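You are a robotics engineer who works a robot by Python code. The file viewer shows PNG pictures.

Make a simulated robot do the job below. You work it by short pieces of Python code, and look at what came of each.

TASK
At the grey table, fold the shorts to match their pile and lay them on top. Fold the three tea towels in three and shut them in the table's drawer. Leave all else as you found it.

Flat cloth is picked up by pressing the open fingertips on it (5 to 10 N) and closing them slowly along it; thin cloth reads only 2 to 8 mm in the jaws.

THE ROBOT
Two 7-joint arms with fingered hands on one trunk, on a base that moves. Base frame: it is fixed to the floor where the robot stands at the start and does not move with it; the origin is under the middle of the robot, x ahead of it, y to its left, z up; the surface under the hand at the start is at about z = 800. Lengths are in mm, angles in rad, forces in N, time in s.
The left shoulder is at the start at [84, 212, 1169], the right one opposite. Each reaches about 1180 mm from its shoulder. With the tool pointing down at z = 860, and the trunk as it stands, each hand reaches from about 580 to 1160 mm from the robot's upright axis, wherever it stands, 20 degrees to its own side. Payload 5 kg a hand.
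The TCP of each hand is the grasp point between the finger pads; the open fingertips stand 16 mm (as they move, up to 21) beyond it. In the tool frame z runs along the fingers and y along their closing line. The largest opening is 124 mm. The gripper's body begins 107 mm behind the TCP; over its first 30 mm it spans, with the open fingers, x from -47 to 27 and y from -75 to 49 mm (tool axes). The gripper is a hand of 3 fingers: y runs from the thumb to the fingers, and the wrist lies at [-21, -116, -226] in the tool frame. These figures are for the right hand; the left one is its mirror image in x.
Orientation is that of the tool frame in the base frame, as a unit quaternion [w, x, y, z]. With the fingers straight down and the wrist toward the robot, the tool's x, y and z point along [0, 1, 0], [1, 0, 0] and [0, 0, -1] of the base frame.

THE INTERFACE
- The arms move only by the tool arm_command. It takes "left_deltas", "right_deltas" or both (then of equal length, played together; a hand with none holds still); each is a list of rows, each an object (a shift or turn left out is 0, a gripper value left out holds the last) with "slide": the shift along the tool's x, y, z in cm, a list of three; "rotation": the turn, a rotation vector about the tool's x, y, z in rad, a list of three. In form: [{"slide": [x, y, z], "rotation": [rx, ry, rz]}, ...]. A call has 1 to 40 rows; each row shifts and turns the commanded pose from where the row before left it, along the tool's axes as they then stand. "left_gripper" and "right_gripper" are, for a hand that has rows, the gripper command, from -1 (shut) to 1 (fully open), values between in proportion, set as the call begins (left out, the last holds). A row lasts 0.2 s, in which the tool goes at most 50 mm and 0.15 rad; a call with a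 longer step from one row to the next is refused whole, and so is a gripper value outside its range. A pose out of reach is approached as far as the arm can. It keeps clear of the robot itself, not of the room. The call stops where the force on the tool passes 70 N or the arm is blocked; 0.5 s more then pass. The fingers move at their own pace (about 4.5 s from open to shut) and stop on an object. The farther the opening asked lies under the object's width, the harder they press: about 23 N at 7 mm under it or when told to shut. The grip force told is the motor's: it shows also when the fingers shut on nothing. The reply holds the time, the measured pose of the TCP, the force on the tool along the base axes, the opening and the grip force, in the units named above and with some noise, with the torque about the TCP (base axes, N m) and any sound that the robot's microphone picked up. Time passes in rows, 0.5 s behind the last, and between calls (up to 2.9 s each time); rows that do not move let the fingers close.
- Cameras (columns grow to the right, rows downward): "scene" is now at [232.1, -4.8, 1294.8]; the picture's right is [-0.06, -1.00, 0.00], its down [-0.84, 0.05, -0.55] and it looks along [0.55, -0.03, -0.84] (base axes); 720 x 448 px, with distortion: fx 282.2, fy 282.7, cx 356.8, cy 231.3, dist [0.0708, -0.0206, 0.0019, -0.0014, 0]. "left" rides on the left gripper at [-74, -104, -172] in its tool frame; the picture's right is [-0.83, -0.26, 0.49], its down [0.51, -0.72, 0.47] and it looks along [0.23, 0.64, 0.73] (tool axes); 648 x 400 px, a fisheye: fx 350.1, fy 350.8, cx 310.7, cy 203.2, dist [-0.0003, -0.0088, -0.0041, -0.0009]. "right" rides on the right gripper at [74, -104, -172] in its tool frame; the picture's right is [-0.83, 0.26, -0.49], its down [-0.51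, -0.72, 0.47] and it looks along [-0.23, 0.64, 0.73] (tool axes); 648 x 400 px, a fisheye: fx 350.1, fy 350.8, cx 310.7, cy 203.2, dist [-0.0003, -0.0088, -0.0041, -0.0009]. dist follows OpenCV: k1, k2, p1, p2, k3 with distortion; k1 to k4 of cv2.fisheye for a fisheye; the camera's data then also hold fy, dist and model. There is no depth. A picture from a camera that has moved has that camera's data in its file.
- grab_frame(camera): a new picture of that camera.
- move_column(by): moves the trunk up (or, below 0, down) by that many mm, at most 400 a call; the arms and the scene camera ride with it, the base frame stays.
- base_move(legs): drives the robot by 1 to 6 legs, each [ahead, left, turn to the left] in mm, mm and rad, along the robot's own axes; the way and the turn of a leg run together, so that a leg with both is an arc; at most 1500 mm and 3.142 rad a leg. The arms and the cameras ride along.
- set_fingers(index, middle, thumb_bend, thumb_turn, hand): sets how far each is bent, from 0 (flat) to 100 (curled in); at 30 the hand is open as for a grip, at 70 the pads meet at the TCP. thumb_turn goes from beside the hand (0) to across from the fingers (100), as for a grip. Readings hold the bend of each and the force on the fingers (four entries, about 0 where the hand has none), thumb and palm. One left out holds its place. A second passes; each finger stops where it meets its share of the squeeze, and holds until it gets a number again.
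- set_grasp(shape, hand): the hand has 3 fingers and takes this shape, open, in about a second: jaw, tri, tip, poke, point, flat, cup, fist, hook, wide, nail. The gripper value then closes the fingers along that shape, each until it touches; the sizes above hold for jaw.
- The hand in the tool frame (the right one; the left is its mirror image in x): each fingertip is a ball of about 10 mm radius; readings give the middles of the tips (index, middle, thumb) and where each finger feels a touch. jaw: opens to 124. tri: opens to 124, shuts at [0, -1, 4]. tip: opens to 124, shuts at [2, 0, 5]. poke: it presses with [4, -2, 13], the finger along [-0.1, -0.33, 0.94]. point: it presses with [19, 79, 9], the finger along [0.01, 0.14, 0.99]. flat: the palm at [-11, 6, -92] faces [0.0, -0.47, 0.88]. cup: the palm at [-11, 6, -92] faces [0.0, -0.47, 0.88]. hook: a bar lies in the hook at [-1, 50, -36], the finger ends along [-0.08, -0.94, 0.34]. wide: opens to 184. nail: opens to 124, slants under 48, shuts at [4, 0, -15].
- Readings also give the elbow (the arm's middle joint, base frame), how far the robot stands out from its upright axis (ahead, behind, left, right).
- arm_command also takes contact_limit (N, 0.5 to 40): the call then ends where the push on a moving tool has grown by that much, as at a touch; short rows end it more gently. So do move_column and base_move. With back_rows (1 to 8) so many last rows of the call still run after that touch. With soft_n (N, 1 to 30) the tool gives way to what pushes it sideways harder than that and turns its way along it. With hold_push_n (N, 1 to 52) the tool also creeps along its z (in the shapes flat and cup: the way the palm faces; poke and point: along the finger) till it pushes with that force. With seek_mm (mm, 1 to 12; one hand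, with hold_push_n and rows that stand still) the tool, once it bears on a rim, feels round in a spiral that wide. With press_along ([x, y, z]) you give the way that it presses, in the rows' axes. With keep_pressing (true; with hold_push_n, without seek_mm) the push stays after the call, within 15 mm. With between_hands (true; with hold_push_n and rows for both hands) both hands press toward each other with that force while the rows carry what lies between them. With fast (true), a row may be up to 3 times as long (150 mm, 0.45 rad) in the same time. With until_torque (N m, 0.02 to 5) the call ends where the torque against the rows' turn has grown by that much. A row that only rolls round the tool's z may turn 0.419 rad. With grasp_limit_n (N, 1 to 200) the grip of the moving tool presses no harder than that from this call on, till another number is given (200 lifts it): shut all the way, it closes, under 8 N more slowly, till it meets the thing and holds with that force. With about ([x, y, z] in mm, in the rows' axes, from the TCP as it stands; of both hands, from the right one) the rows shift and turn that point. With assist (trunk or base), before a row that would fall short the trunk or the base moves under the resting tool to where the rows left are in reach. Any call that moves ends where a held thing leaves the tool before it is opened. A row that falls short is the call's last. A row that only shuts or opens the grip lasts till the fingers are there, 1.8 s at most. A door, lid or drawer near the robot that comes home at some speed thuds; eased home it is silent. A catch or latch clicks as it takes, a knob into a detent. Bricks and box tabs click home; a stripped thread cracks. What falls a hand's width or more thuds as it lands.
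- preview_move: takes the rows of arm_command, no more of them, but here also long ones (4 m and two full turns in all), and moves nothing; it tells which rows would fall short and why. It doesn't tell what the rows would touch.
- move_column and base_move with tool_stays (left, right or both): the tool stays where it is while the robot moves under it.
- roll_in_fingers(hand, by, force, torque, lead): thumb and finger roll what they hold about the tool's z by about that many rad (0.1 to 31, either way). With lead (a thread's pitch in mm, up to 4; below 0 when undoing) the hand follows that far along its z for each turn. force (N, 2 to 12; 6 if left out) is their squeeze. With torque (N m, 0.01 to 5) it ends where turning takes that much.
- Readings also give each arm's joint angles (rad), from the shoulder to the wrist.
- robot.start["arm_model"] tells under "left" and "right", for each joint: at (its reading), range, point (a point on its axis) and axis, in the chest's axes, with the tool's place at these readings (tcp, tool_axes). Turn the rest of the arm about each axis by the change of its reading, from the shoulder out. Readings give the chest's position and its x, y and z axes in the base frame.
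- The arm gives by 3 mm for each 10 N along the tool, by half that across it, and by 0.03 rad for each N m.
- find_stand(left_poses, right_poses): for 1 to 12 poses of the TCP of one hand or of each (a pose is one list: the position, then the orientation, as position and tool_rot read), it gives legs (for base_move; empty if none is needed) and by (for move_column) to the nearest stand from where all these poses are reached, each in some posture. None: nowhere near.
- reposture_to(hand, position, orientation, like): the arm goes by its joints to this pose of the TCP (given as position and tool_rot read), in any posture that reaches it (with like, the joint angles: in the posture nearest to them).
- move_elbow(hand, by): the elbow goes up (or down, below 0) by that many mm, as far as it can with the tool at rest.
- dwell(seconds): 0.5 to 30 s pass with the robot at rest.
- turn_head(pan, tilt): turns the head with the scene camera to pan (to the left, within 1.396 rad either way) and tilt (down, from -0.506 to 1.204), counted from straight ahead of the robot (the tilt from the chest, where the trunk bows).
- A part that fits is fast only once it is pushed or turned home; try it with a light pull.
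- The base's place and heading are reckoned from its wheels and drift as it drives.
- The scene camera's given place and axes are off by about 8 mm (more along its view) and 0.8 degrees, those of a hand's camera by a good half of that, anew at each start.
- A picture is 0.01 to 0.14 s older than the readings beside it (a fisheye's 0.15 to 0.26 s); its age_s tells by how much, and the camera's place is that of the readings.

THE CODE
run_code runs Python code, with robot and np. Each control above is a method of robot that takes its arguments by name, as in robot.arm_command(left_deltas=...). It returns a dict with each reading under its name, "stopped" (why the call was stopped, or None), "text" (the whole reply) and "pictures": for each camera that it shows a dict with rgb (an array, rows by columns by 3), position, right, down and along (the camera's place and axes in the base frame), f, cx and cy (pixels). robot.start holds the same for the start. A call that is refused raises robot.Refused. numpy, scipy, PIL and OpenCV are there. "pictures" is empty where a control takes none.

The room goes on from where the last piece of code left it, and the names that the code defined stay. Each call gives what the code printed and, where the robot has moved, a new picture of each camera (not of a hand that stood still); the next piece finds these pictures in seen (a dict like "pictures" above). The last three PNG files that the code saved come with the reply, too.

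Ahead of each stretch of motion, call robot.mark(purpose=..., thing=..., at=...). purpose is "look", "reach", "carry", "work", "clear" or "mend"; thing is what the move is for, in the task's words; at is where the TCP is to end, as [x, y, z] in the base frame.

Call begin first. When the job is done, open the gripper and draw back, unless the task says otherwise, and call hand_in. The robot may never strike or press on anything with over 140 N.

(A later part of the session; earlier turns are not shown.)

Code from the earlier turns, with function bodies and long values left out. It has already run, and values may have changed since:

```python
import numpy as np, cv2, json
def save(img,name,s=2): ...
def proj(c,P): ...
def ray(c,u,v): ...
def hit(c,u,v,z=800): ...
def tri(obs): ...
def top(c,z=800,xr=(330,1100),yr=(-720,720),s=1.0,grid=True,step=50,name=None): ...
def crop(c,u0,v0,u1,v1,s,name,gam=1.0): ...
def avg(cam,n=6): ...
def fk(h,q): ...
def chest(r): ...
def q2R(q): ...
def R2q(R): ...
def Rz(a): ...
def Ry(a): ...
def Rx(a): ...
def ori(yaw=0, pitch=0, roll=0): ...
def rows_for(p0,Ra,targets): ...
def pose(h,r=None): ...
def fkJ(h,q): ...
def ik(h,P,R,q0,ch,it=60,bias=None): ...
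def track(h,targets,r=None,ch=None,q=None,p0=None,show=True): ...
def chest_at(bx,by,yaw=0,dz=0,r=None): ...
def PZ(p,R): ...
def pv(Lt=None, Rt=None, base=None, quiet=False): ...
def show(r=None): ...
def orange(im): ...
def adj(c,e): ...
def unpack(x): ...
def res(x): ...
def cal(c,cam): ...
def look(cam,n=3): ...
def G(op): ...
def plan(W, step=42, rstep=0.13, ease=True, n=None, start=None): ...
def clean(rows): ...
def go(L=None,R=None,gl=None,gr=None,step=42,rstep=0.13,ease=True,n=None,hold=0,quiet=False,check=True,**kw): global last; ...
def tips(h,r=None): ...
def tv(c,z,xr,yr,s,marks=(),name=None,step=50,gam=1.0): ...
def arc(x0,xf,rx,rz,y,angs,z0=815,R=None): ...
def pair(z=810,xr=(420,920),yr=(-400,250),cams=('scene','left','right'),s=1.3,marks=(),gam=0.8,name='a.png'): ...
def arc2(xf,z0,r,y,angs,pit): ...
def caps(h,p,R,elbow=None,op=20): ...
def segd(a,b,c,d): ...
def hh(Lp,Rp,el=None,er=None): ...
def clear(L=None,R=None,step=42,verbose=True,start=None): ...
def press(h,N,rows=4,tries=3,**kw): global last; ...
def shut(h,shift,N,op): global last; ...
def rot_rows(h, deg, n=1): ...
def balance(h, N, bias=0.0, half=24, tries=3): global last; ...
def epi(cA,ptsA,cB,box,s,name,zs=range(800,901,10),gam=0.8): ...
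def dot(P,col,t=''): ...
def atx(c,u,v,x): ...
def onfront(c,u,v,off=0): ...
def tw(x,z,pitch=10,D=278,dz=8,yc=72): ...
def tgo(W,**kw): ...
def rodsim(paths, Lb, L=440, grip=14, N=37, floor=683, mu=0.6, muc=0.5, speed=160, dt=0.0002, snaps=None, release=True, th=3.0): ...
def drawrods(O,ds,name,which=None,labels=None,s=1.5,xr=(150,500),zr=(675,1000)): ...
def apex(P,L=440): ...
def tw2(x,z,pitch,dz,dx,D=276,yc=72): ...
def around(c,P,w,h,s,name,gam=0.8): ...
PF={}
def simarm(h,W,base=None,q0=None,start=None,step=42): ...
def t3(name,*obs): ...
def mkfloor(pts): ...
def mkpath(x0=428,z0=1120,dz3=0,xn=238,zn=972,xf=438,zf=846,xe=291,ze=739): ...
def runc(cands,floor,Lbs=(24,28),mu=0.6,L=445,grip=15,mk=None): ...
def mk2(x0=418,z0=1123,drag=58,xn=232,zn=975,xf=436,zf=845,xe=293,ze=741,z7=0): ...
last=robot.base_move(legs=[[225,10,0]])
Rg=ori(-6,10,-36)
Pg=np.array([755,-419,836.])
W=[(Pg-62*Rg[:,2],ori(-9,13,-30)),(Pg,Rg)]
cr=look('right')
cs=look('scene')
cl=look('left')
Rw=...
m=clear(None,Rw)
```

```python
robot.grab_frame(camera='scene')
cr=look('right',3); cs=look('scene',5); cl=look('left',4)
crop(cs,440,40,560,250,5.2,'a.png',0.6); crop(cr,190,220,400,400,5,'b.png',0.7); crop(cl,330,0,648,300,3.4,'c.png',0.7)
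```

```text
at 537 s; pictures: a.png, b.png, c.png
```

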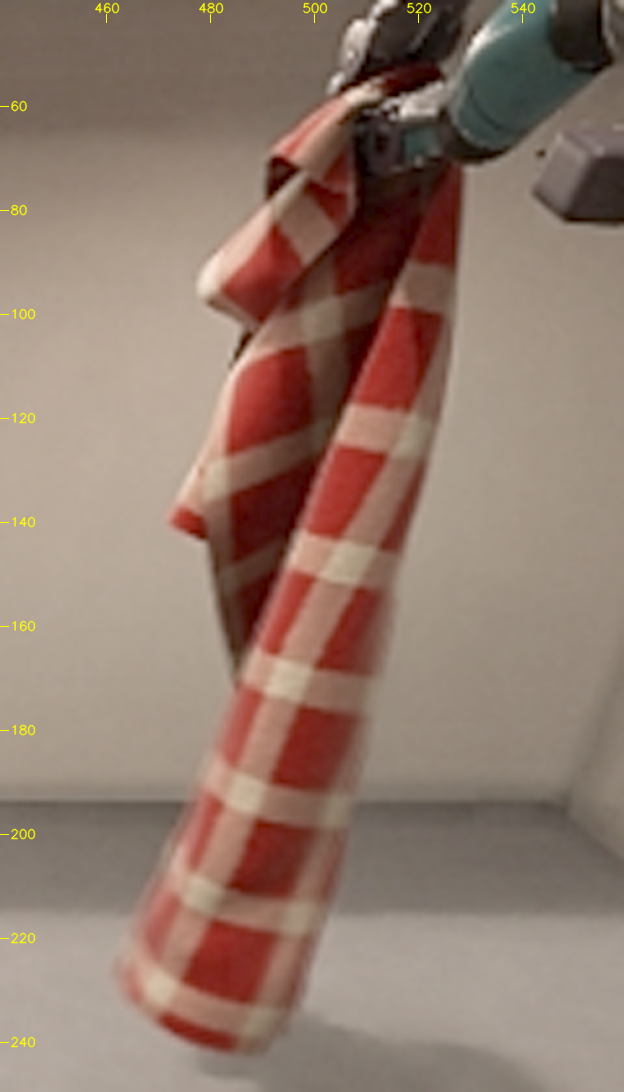

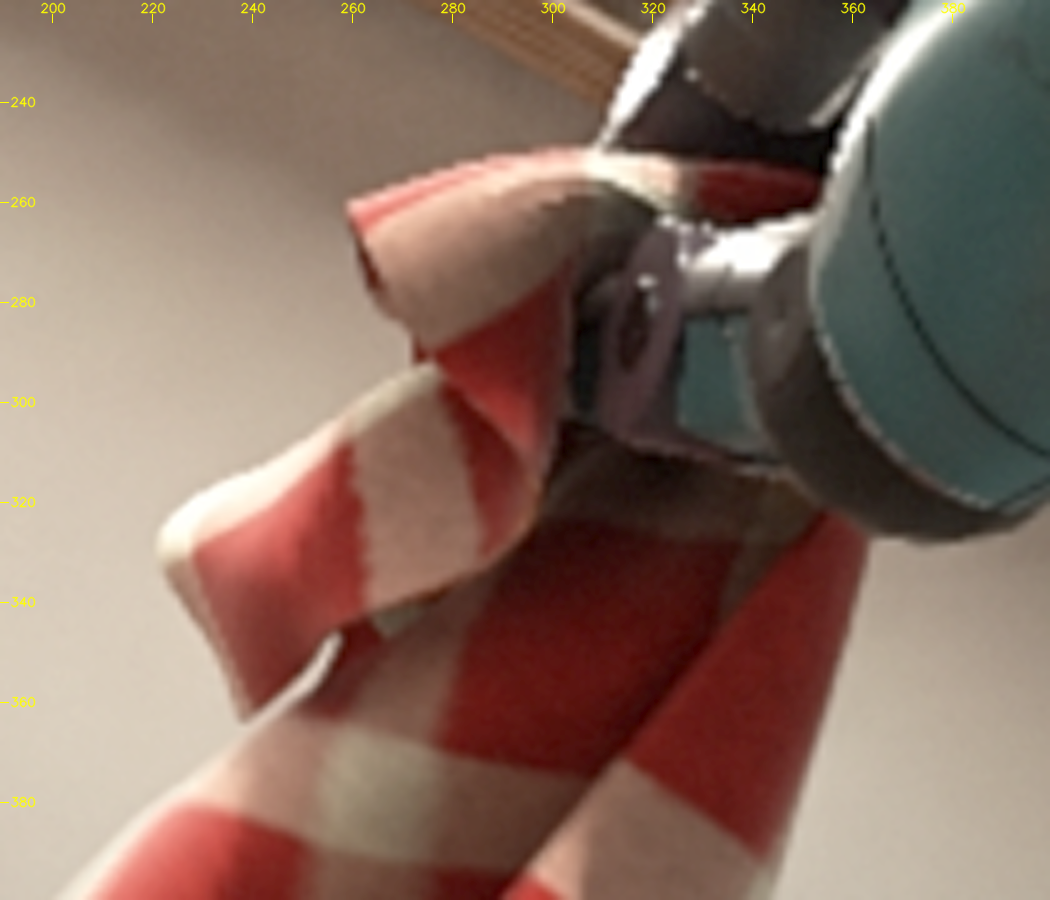

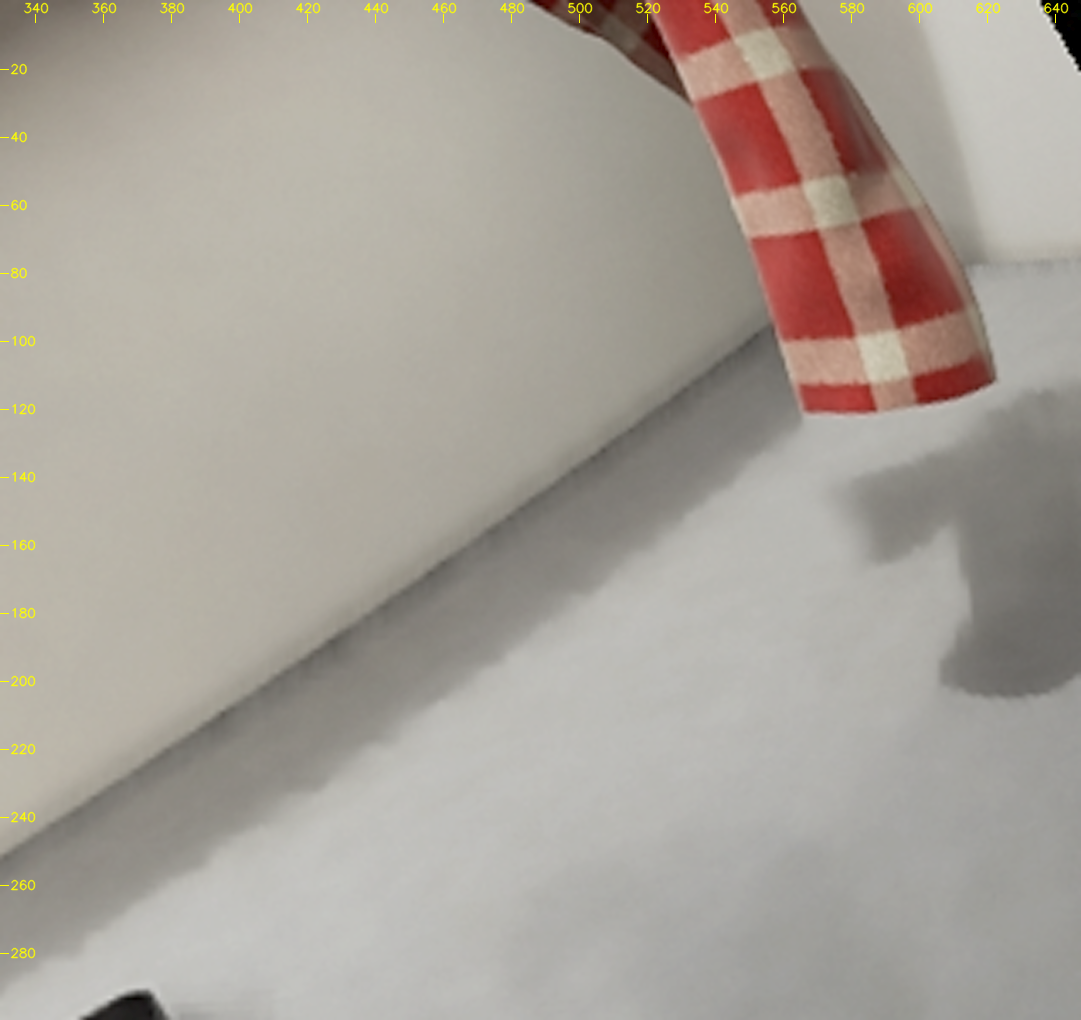

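```python
t3('A tip',(cr,(238,363)),(cs,(488,103)))
t3('A bend',(cr,(223,327)),(cs,(478,95)))
t3('cross',(cr,(265,378)),(cs,(502,101)))
t3('hemx',(cl,(589,104)),(cs,(470,229.5)))
for x in (730,750,770,790): print(x,atx(cs,472,144,x).round(),atx(cs,480,137,x).round())
pr,Rr=pose('right')
Rw=[(np.array([450,-50,1375.]),ori(50,60,0)),(np.array([385,15,1440.]),ori(95,60,0))]
Lw=[(np.array([330,215,1140.]),ori(0,20,-40)),(np.array([310,200,1290.]),ori(5,0,-80))]
B=(-430,130)
simarm('right',Rw,B); simarm('left',Lw,B); pv(Lw,Rw,base=(*B,0))
```

```text
A tip [ 769. -115. 1208.] [0.2, 0.2]
A bend [ 784.  -94. 1222.] [0.0, 0.0]
cross [ 738. -132. 1217.] [0.5, 0.5]
hemx [642. -95. 949.] [4.3, 4.3]
730 [ 730.  -85. 1135.] [ 730.  -99. 1151.]
750 [ 750.  -92. 1130.] [ 750. -106. 1146.]
770 [ 770.  -98. 1124.] [ 770. -113. 1141.]
790 [ 790. -105. 1118.] [ 790. -120. 1136.]
right [ 450.  -50. 1375.] q [ 2.94  0.89 -2.3   1.55  0.86  0.42  1.2 ] err 0.1 elbow [-103. -434. 1386.] ymin -478
right [ 385.   15. 1440.] q [ 2.79  0.59 -2.26  1.02  0.71  1.39  1.61] err 0.1 elbow [  -3. -322. 1405.] ymin -429
left [ 330.  215. 1140.] q [ 2.28  1.05 -1.57  2.1   0.94 -0.64  1.54] err 0.0 elbow [ -84.  739. 1210.] ymin 682
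left [ 310.  200. 1290.] q [ 2.26  1.08 -1.42  2.03  1.38 -0.38  1.83] err 0.3 elbow [ -99.  749. 1209.] ymin 741
(-430, 130, 0) every row is in reach
at 537 s; pictures: scene
```

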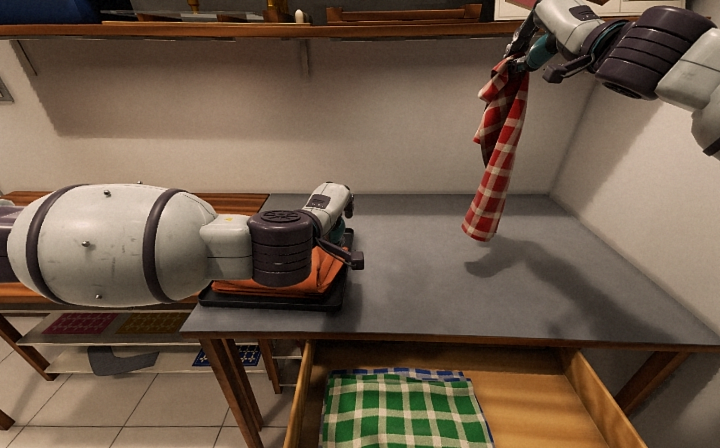

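```python
robot.mark(purpose='carry',thing='red tea towel',at=[370,15,1450])
last=robot.base_move(legs=[[-227,-8,0]]); show()
Rw=[(np.array([445,-55,1380.]),ori(50,60,0)),(np.array([370,15,1450.]),ori(95,60,0))]
Lw=[(np.array([330,215,1140.]),ori(0,20,-40)),(np.array([325,190,1295.]),ori(6,0,-80))]
m=clear(Lw,Rw)
if not last['stopped'] and m>50:
    go(L=Lw,R=Rw,gl=G(36),rstep=0.11)
```

```text
t 539.7 stopped None base [-433.6, 128.9, 0.005] chest [-365.9, 130.3, 1179.2] out [970.0, 280.0, 620.0, 690.0]
  left [332.8, 197.0, 998.6] F [0.7, 0.0, -0.4] open 38.2 gf 0.1 ff [0.0, 0.0, 0.0, 0.0, 0.1, 0.1] elbow [-4.9, 674.1, 1162.9] q [2.126, 0.833, -1.721, 2.227, 0.147, -1.241, 1.609]
  right [515.6, -141.4, 1288.4] F [-0.4, 0.1, -0.2] open 0.0 gf 23.3 ff [0.1, 0.0, 0.0, 0.1, 0.0, 0.1] elbow [-67.8, -470.1, 1176.8] q [2.117, 1.023, -1.272, 1.742, 0.309, -0.534, 1.199]
hand-hand min (193, 'fingers/fingers') at row 13 of 13 end (193, 'fingers/fingers')
rows 16
t 544.5 stopped None base [-433.7, 128.9, 0.005] chest [-367.1, 130.3, 1180.3] out [900.0, 280.0, 690.0, 570.0]
  left [323.8, 190.1, 1295.9] F [-0.3, 1.3, -0.1] open 36.0 gf 0.0 ff [0.1, 0.1, 0.0, 0.1, 0.0, 0.0] elbow [-83.0, 737.8, 1208.1] q [2.243, 1.04, -1.391, 1.998, 1.321, -0.4, 1.88]
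  right [368.8, 15.1, 1450.2] F [-0.4, -0.2, -0.4] open 0.0 gf 22.6 ff [0.0, 0.0, 0.0, 0.0, 0.0, 0.1] elbow [-3.1, -353.1, 1362.0] q [2.667, 0.677, -1.922, 1.061, 0.428, 1.286, 1.747]
  >> ["left joints allow a turn about the tool's z of: [6.283, -2.443]", "right joints allow a turn about the tool's z of: [1.047, -0.698]"]
at 545 s; pictures: scene, right, left
```

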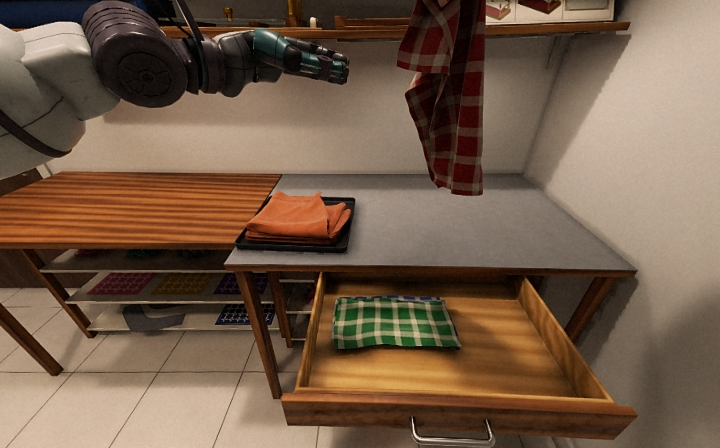

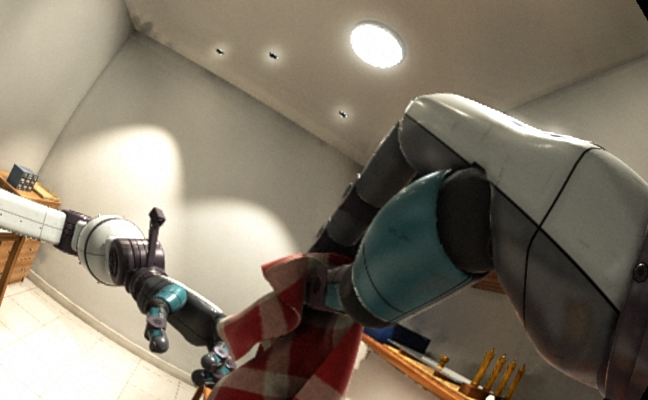

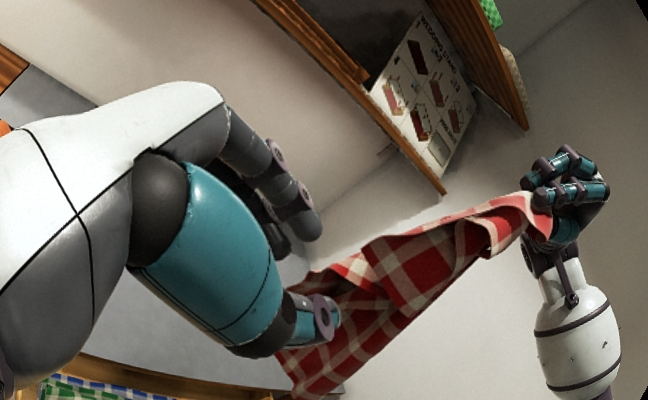

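```python
robot.grab_frame(camera='scene')
cl=look('left',3); cl=look('left',5); cs=look('scene',6)
crop(cl,290,160,570,400,4.4,'a.png',0.65); crop(cs,370,0,510,205,5.2,'b.png',0.55); crop(cs,290,30,370,100,10,'c.png',0.6)
for t in tips('left'): print(np.round(t),proj(cs,t),proj(cl,t))
```

```text
[ 352.  186. 1304.] [342.71  64.99] [317.81 234.53]
[ 352.  191. 1279.] [340.52  82.6 ] [285.2  253.03]
[ 296.  182. 1295.] [341.48  74.72] [330.56 320.84]
at 548 s; pictures: a.png, b.png, c.png
```

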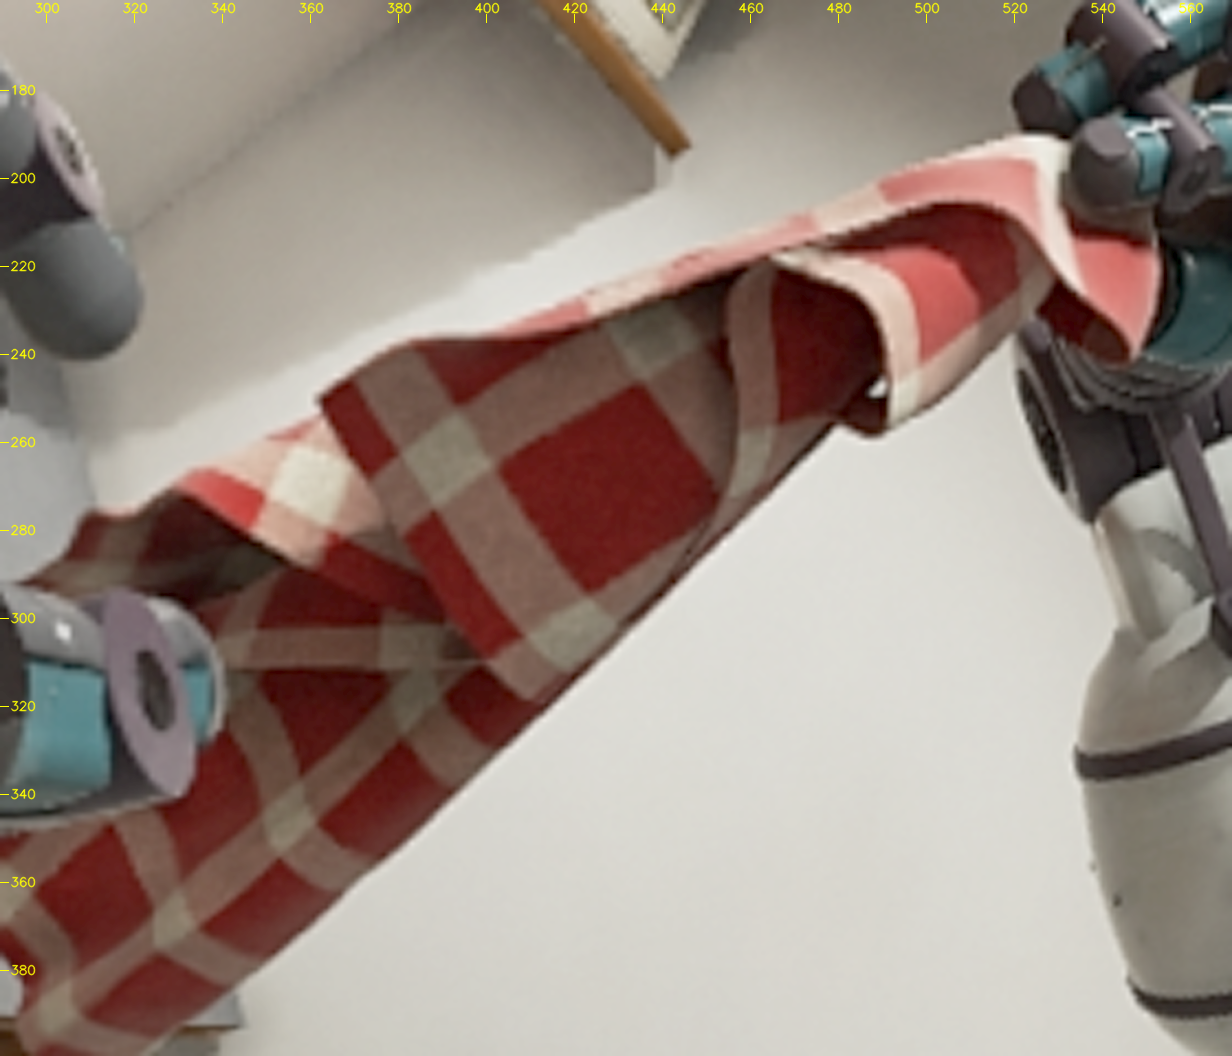

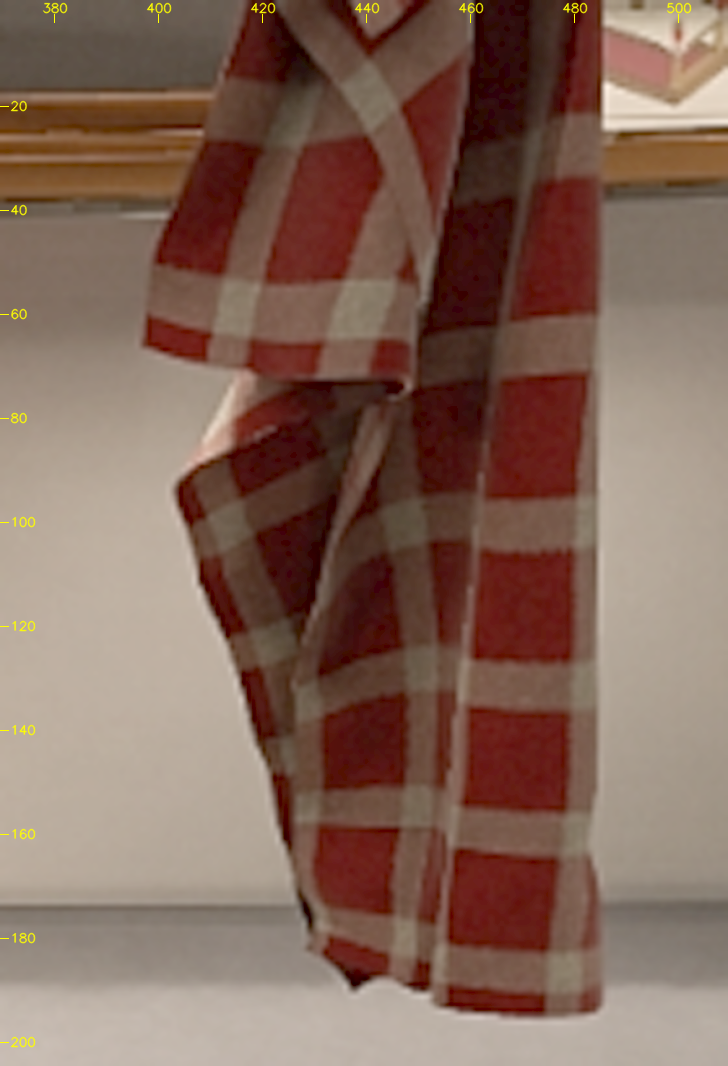

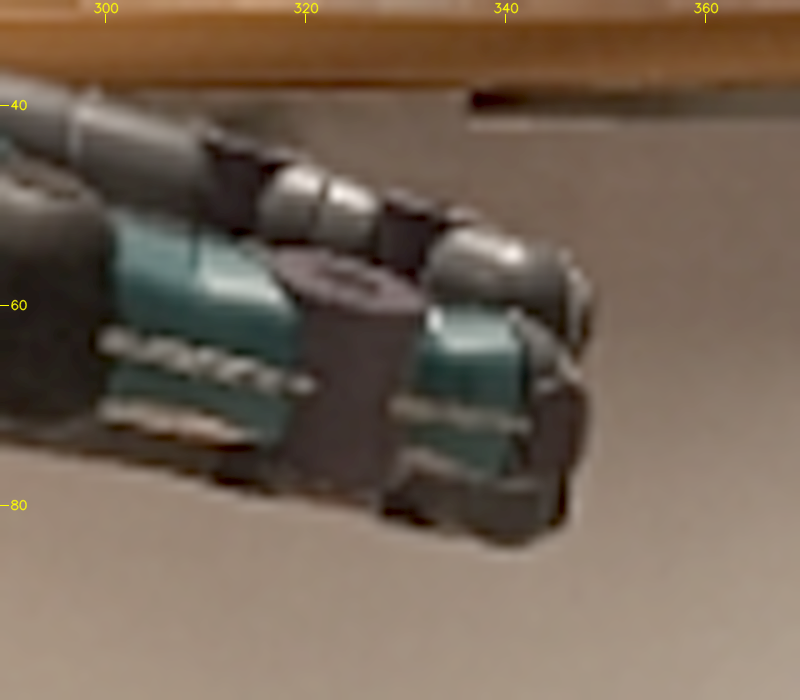

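```python
off=np.array([0.3,4.8])
F={'tip':((362,250.5),(397,66)),'K1':((391,264),(414.5,59)),'K2':((420,304),(439,59)),'K1u':((437,236),(426,21)),'e1t':((385,237),(399,50.5)),'b1':((379,276),(413.5,70)),'low':((329,271),(403.5,92))}
p,R=pose('left')
for k,(a,b) in F.items():
    PF[k],e=tri([(cl,*a),(cs,*(np.array(b)+off))]); print(k,PF[k].round(),e,'tool',(R.T@(PF[k]-p)).round())
ul=PF['b1']-PF['tip']; us=PF['e1t']-PF['tip']; print(np.linalg.norm(ul),np.linalg.norm(us)); ul/=np.linalg.norm(ul); us/=np.linalg.norm(us); print(ul,us,np.cross(ul,us))
```

```text
tip [ 391.   95. 1291.] [1.6, 1.6] tool [-13.  57. 101.]
K1 [ 380.   67. 1302.] [1.4, 1.4] tool [-28.  43. 125.]
K2 [ 345.   33. 1303.] [2.0, 2.0] tool [-34.   5. 155.]
K1u [ 385.   54. 1351.] [2.4, 2.4] tool [-79.  47. 130.]
e1t [ 390.   93. 1315.] [0.6, 0.6] tool [-36.  56.  99.]
b1 [ 376.   67. 1287.] [1.3, 1.3] tool [-13.  39. 127.]
low [ 403.   80. 1247.] [4.0, 4.0] tool [ 28.  67. 124.]
31.881484649052236 23.310632082034587
[-0.47 -0.87 -0.15] [-0.02 -0.09  1.  ] [-0.88  0.47  0.02]
at 548 s; pictures: none, as the robot has not moved
```

```python
for a,b in (((358,255),(415,71)),((350,258),(410,80)),((330,270),(403.5,92)),((312,276),(403.5,92)),((352,286),(420,83)),((360,269),(417,74)),((318,285),(412,100))):
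    print(a,b,tri([(cl,*a),(cs,*(np.array(b)+off))]))
for uv in ((360,269),(358,255),(330,270)):
    d=ray(cl,*uv); print(uv,[(tuple(int(v) for v in cl['position']+d*t),tuple(np.round(proj(cs,cl['position']+d*t)-off).astype(int).tolist())) for t in (340,360,380,400,420,440)])
```

```text
(358, 255) (415, 71) (array([ 412.2 ,   62.23, 1277.15]), [6.6, 6.6])
(350, 258) (410, 80) (array([ 411.05,   68.51, 1266.48]), [2.9, 2.9])
(330, 270) (403.5, 92) (array([ 403.89,   79.7 , 1247.34]), [3.4, 3.4])
(312, 276) (403.5, 92) (array([ 402.93,   84.8 , 1239.49]), [12.8, 12.8])
(352, 286) (420, 83) (array([ 388.38,   55.31, 1258.74]), [8.8, 8.8])
(360, 269) (417, 74) (array([ 397.82,   60.04, 1273.41]), [6.9, 6.9])
(318, 285) (412, 100) (array([ 404.66,   65.82, 1227.91]), [10.0, 10.0])
(360, 269) [((391, 71, 1271), (409, 80)), ((402, 56, 1263), (416, 84)), ((412, 40, 1256), (424, 87)), ((423, 25, 1249), (431, 90)), ((434, 9, 1242), (437, 94)), ((444, -5, 1235), (443, 97))]
(358, 255) [((402, 77, 1276), (405, 76)), ((414, 61, 1269), (413, 79)), ((425, 46, 1263), (420, 83)), ((436, 31, 1256), (426, 86)), ((448, 16, 1249), (433, 89)), ((459, 1, 1242), (439, 92))]
(330, 270) [((398, 88, 1248), (398, 94)), ((409, 73, 1239), (405, 98)), ((420, 59, 1231), (412, 101)), ((431, 44, 1223), (418, 105)), ((442, 30, 1214), (424, 108)), ((453, 16, 1206), (430, 112))]
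at 548 s; pictures: none, as the robot has not moved
```

```python
Rc1=ori(-10,0,-81); Pp=np.array([382.5,81,1307.5])
robot.mark(purpose='reach',thing='red tea towel',at=Pp.tolist())
go(L=[(Pp-50*Rc1[:,2]+[5,0,0],ori(-6,0,-81)),(Pp,Rc1)],step=22)
robot.grab_frame(camera='scene')
cl=look('left',2); cl=look('left',4); cs=look('scene',5)
crop(cl,240,160,480,380,4.8,'a.png',0.6); crop(cs,350,0,470,110,9,'b.png',0.55)
for t in tips('left'): print(np.round(t),proj(cs,t),proj(cl,t))
```

```text
rows 9
t 549.8 stopped None base [-433.7, 128.9, 0.005] chest [-366.2, 130.3, 1177.3] out [900.0, 280.0, 600.0, 570.0]
  left [383.3, 80.9, 1307.2] F [-0.2, 1.6, 0.4] open 36.0 gf 0.1 ff [0.0, 0.1, 0.0, 0.1, 0.1, 0.0] elbow [27.9, 637.0, 1182.0] q [2.142, 0.726, -1.257, 1.653, 1.97, -0.476, 1.129]
  right [368.8, 14.9, 1450.7] F [-0.4, -0.3, -0.4] open 0.0 gf 22.9 ff [0.1, 0.0, 0.0, 0.0, 0.1, 0.1] elbow [-3.1, -352.2, 1362.0] q [2.679, 0.674, -1.932, 1.059, 0.436, 1.288, 1.747]
  >> ["left joints allow a turn about the tool's z of: [2.793, -2.618]"]
[ 409.   69. 1315.] [412.2   52.47] [318.11 234.94]
[ 410.   74. 1290.] [408.25  69.41] [285.51 253.49]
[ 354.   81. 1306.] [407.62  60.24] [331.1  321.13]
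at 550 s; pictures: scene, left, a.png, b.png
```

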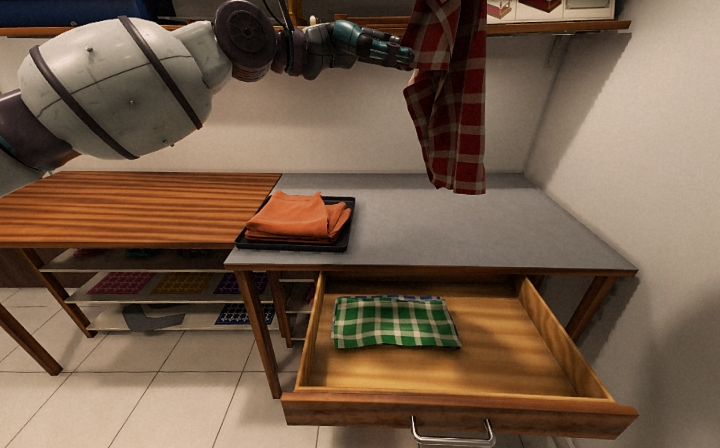

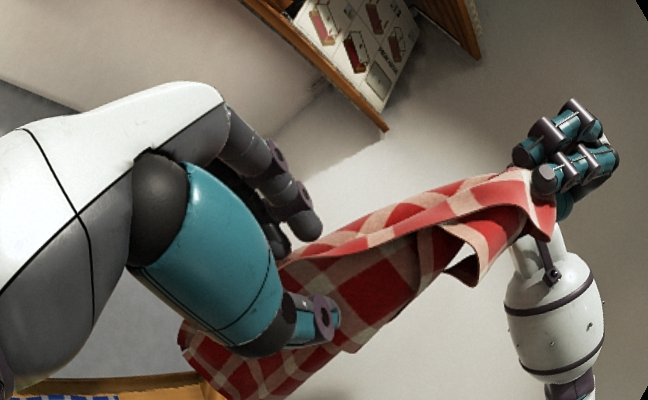

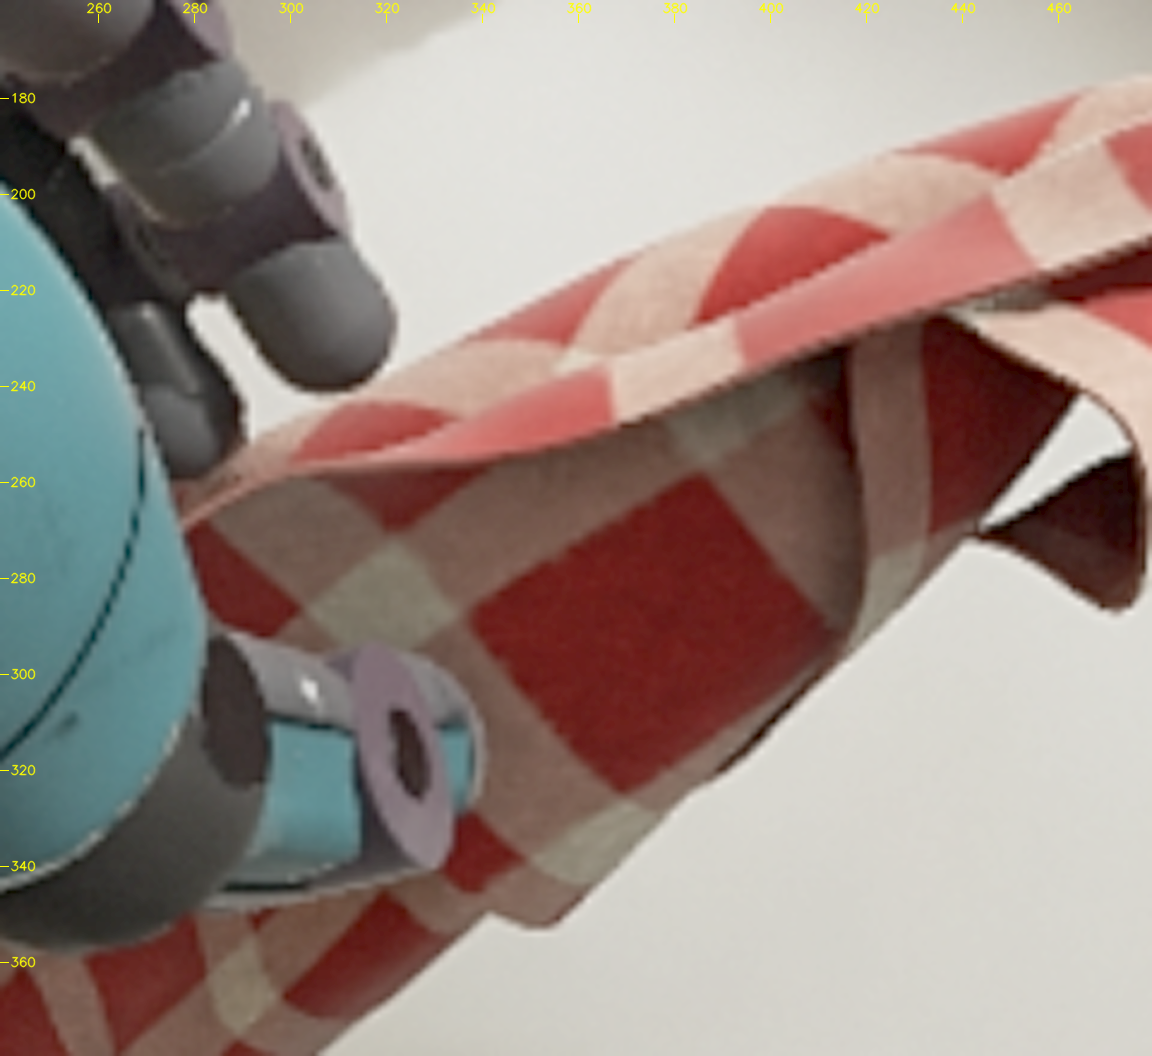

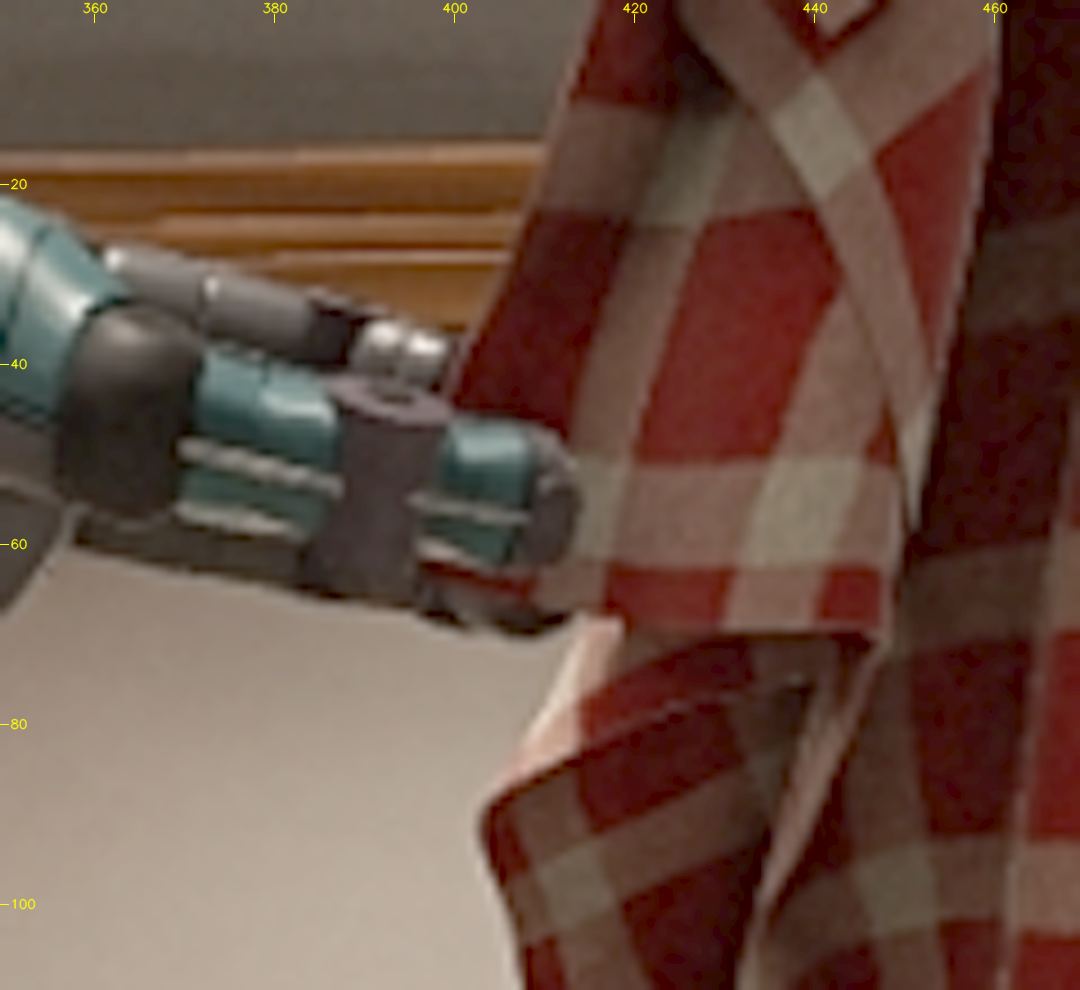

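```python
p,R=pose('left')
for k,(a,b) in {'K1':((320,284),(414,56)),'K1u':((392,247),(425.5,19)),'K2':((362,336),(439,56.5)),'e2b':((367,237),(408.5,23))}.items():
    P,e=tri([(cl,*a),(cs,*(np.array(b)+off))]); print(k,P.round(),e,'tool',(R.T@(P-p)).round())
    if k=='K1': K1t=R.T@(P-p)
if abs(K1t[0])<9 and 8<K1t[2]<26 and abs(K1t[1])<16:
    go(L=[(p+R@np.array([0,-1,1.]),Rc1)],gl=-1,n=2,hold=8)
    cl=look('left',2); cl=look('left',3); cs=look('scene',3)
    crop(cl,240,160,480,380,4.8,'a.png',0.6); crop(cs,350,0,470,110,9,'b.png',0.55)
```

```text
K1 [ 381.   68. 1303.] [1.1, 1.1] tool [ 2.  0. 13.]
K1u [ 380.   55. 1351.] [1.3, 1.3] tool [-48.   1.  18.]
K2 [ 345.   34. 1301.] [3.5, 3.5] tool [ -3. -30.  53.]
e2b [ 384.   81. 1348.] [0.7, 0.7] tool [-40.   1.  -7.]
rows 10
t 552.3 stopped None base [-433.7, 128.9, 0.005] chest [-366.3, 130.3, 1177.2] out [900.0, 280.0, 600.0, 570.0]
  left [382.6, 80.1, 1306.9] F [0.0, 1.5, 0.5] open 0.0 gf 23.2 ff [0.1, 0.0, 0.1, 0.1, 0.0, 0.0] elbow [27.9, 637.0, 1183.2] q [2.143, 0.728, -1.26, 1.655, 1.965, -0.473, 1.134]
  right [368.7, 14.9, 1450.6] F [-0.3, -0.3, -0.5] open 0.0 gf 23.2 ff [0.0, 0.0, 0.0, 0.0, 0.0, 0.0] elbow [-3.1, -352.2, 1362.0] q [2.679, 0.674, -1.932, 1.059, 0.436, 1.288, 1.747]
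  >> ["left joints allow a turn about the tool's z of: [2.793, -2.618]"]
at 554 s; pictures: scene, left, a.png, b.png
```

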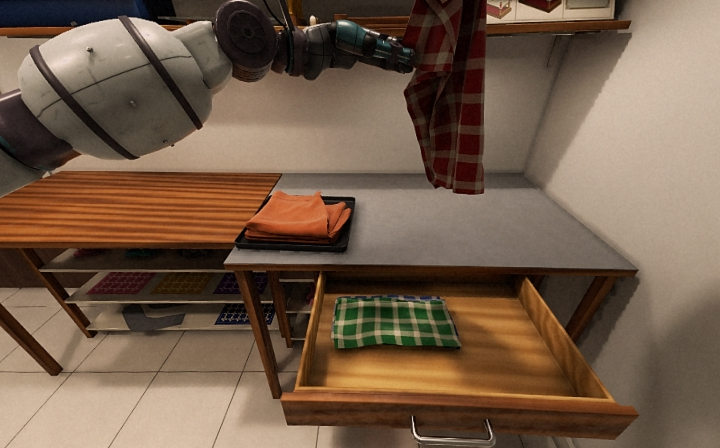

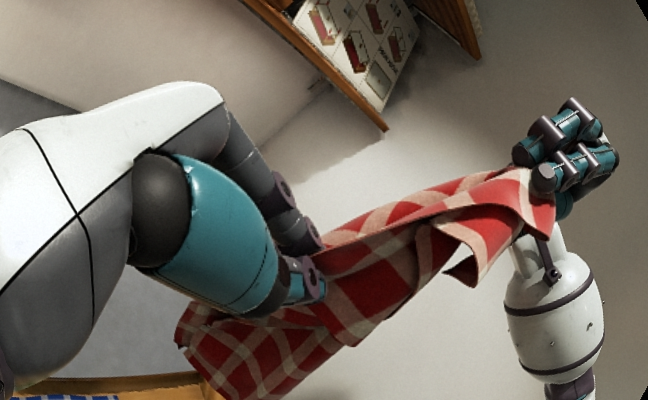

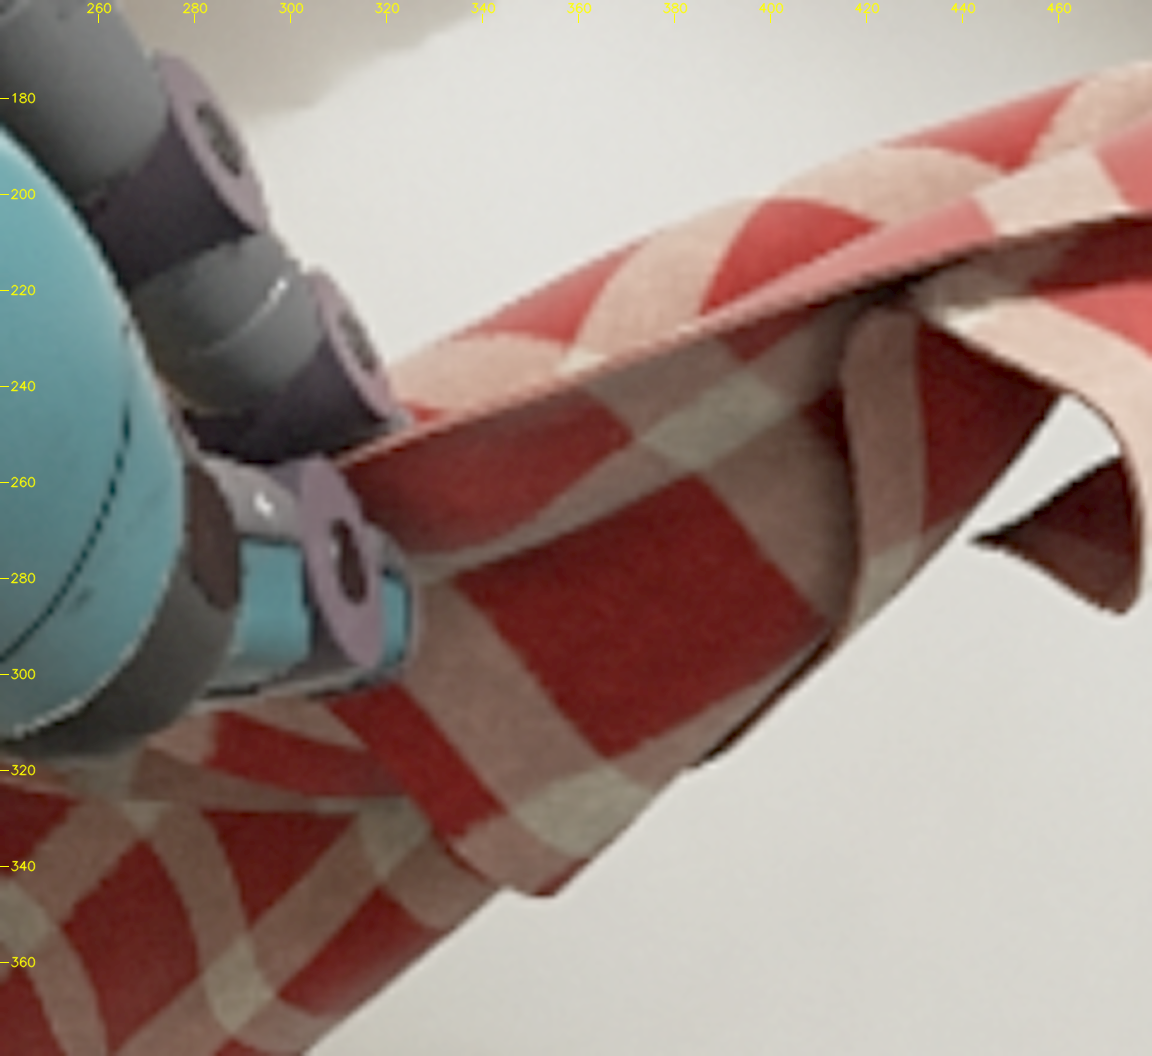

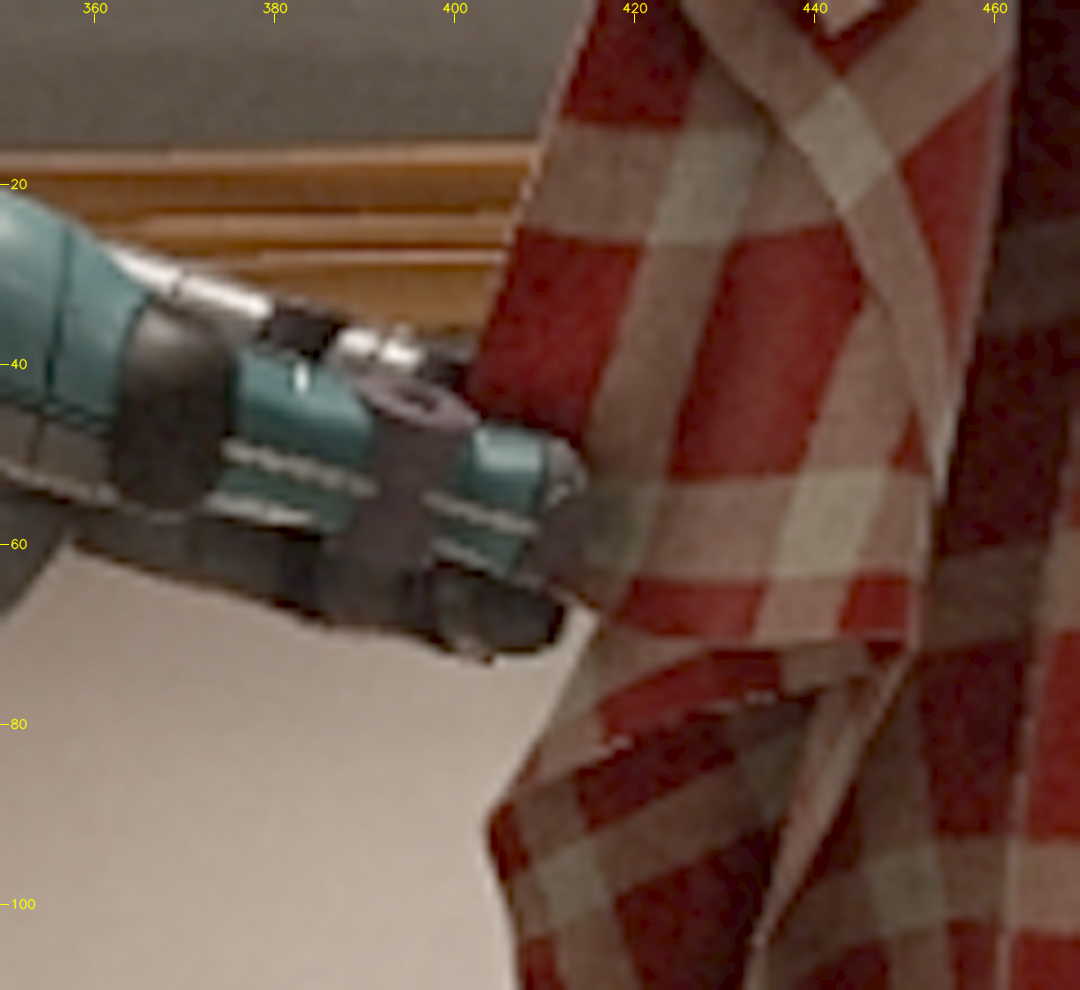

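```python
L1=[(np.array([366,92,1320.]),ori(-10,-4,-46)),(np.array([350,98,1330.]),ori(-14,-8,-12))]
R1=[(np.array([402,-8,1402.]),ori(82,47,3)),(np.array([425,-18,1318.]),ori(68,32,10))]
m=clear(L1,R1)
rows,T=plan({'left':L1,'right':R1})
print([round(np.linalg.norm(a[0]-b[0])) for a,b in zip(T['left'],T['right'])])
print([ (a[1].T@(b[0]-a[0])/np.linalg.norm(a[0]-b[0])).round(1).tolist() for a,b in list(zip(T['left'],T['right']))[::2]])
L2=[(np.array([342,95,1330.]),ori(-60,-4,0)),(np.array([335,92,1330.]),ori(-112,0,12))]
R2=[(np.array([400,-110,1240.]),ori(40,18,42)),(np.array([335,-60,1072.]),ori(10,0,80))]
L3=[(np.array([335,92,1330.]),ori(-130,0,15)),(np.array([345,130,1310.]),ori(-80,0,8)),(np.array([362,175,1255.]),ori(-35,5,4)),(np.array([380,208,1185.]),ori(2,10,0))]
R3=[(np.array([335,70,1072.]),ori(25,0,80)),(np.array([335,30,1085.]),ori(-12,0,74)),(np.array([360,-30,1130.]),ori(-8,5,42)),(np.array([390,-60,1185.]),ori(2,10,0))]
simarm('left',L1+L2+L3); simarm('right',R1+R2+R3)
pv(L1+L2+L3,R1+R2+R3)
```

```text
hand-hand min (58, 'prox/fingers') at row 9 of 11 end (64, 'prox/fingers')
[156, 151, 146, 140, 136, 133, 130, 130, 132, 136, 139]
[[-1.0, 0.0, 0.2], [-1.0, 0.1, 0.2], [-0.9, 0.3, 0.1], [-0.9, 0.5, 0.0], [-0.7, 0.7, 0.1], [-0.7, 0.7, 0.1]]
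left [ 366.   92. 1320.] q [ 2.47  0.64 -1.41  1.53  1.85 -1.    1.09] err 0.0 elbow [  29.  601. 1305.] ymin 601
left [ 350.   98. 1330.] q [ 2.66  0.43 -1.54  1.35  1.79 -1.42  0.82] err 0.3 elbow [  35.  512. 1397.] ymin 512
left [ 342.   95. 1330.] q [ 2.56  0.4  -1.38  1.26  1.91 -1.44 -0.07] err 0.1 elbow [  59.  497. 1363.] ymin 497
left [ 335.   92. 1330.] q [ 2.43  0.33 -1.17  1.13  2.11 -1.63 -1.  ] err 0.2 elbow [  87.  470. 1317.] ymin 470
left [ 335.   92. 1330.] q [ 2.41  0.27 -1.13  1.02  2.18 -1.78 -1.31] err 0.2 elbow [  95.  443. 1312.] ymin 443
left [ 345.  130. 1310.] q [ 2.47  0.48 -1.29  1.33  1.95 -1.42 -0.47] err 0.2 elbow [  60.  535. 1323.] ymin 450
left [ 362.  175. 1255.] q [ 2.53  0.65 -1.49  1.63  1.56 -1.23  0.43] err 0.2 elbow [  18.  604. 1328.] ymin 542
left [ 380.  208. 1185.] q [ 2.55  0.66 -1.64  1.8   1.17 -1.36  1.22] err 0.3 elbow [  14.  609. 1328.] ymin 606
right [ 402.   -8. 1402.] q [ 2.76  0.68 -2.08  1.08  0.27  1.18  1.83] err 0.3 elbow [ -21. -357. 1384.] ymin -357
right [ 425.  -18. 1318.] q [ 2.82  0.65 -2.25  1.14  0.14  1.07  1.99] err 0.0 elbow [ -27. -348. 1403.] ymin -357
right [ 400. -110. 1240.] q [ 2.83  0.76 -2.44  1.2   0.2   1.11  2.4 ] err 0.3 elbow [ -52. -393. 1379.] ymin -393
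right [ 335.  -60. 1072.] q [ 2.62  1.05 -2.41  1.73  0.6   0.59  2.47] err 0.3 elbow [-105. -483. 1265.] ymin -483
right [ 335.   70. 1072.] q [ 2.52  0.8  -2.33  1.62  0.61  0.73  2.49] err 0.0 elbow [ -10. -403. 1279.] ymin -474
right [ 335.   30. 1085.] q [ 1.98  1.14 -1.48  2.07  0.65 -0.32  2.27] err 0.2 elbow [-114. -499. 1135.] ymin -499
right [ 360.  -30. 1130.] q [ 2.57  1.08 -1.88  1.95  1.35 -0.63  1.44] err 0.1 elbow [-109. -485. 1266.] ymin -500
right [ 390.  -60. 1185.] q [ 2.78  0.83 -1.96  1.81  1.33 -1.09  1.03] err 0.3 elbow [ -63. -412. 1365.] ymin -482
None every row is in reach
at 554 s; pictures: scene
```

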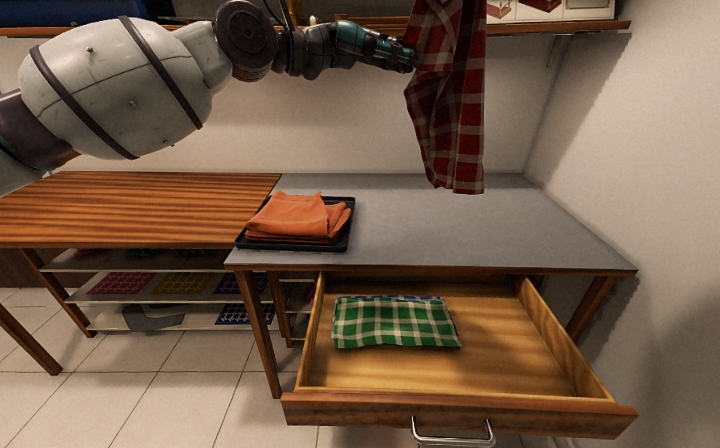

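```python
robot.mark(purpose='work',thing='red tea towel',at=[350,98,1330])
go(L=L1,R=R1,step=30)
```

```text
rows 11
t 556.3 stopped None base [-433.7, 128.9, 0.005] chest [-366.5, 130.2, 1179.5] out [900.0, 280.0, 460.0, 590.0]
  left [350.6, 98.1, 1329.5] F [1.1, -0.9, 0.0] open 0.0 gf 22.4 ff [0.1, 0.0, 0.0, 0.1, 0.0, 0.0] elbow [35.0, 515.0, 1395.0] q [2.651, 0.438, -1.527, 1.36, 1.782, -1.412, 0.82]
  right [424.4, -17.6, 1318.5] F [-1.7, 1.4, 0.4] open 0.0 gf 22.9 ff [0.0, 0.0, 0.0, 0.0, 0.0, 0.0] elbow [-16.1, -367.9, 1362.0] q [2.693, 0.714, -1.983, 1.143, -0.113, 1.072, 2.126]
  >> ["left joints allow a turn about the tool's z of: [1.92, -1.745]", "right joints allow a turn about the tool's z of: [0.698, -1.047]"]
at 557 s; pictures: scene, right, left
```

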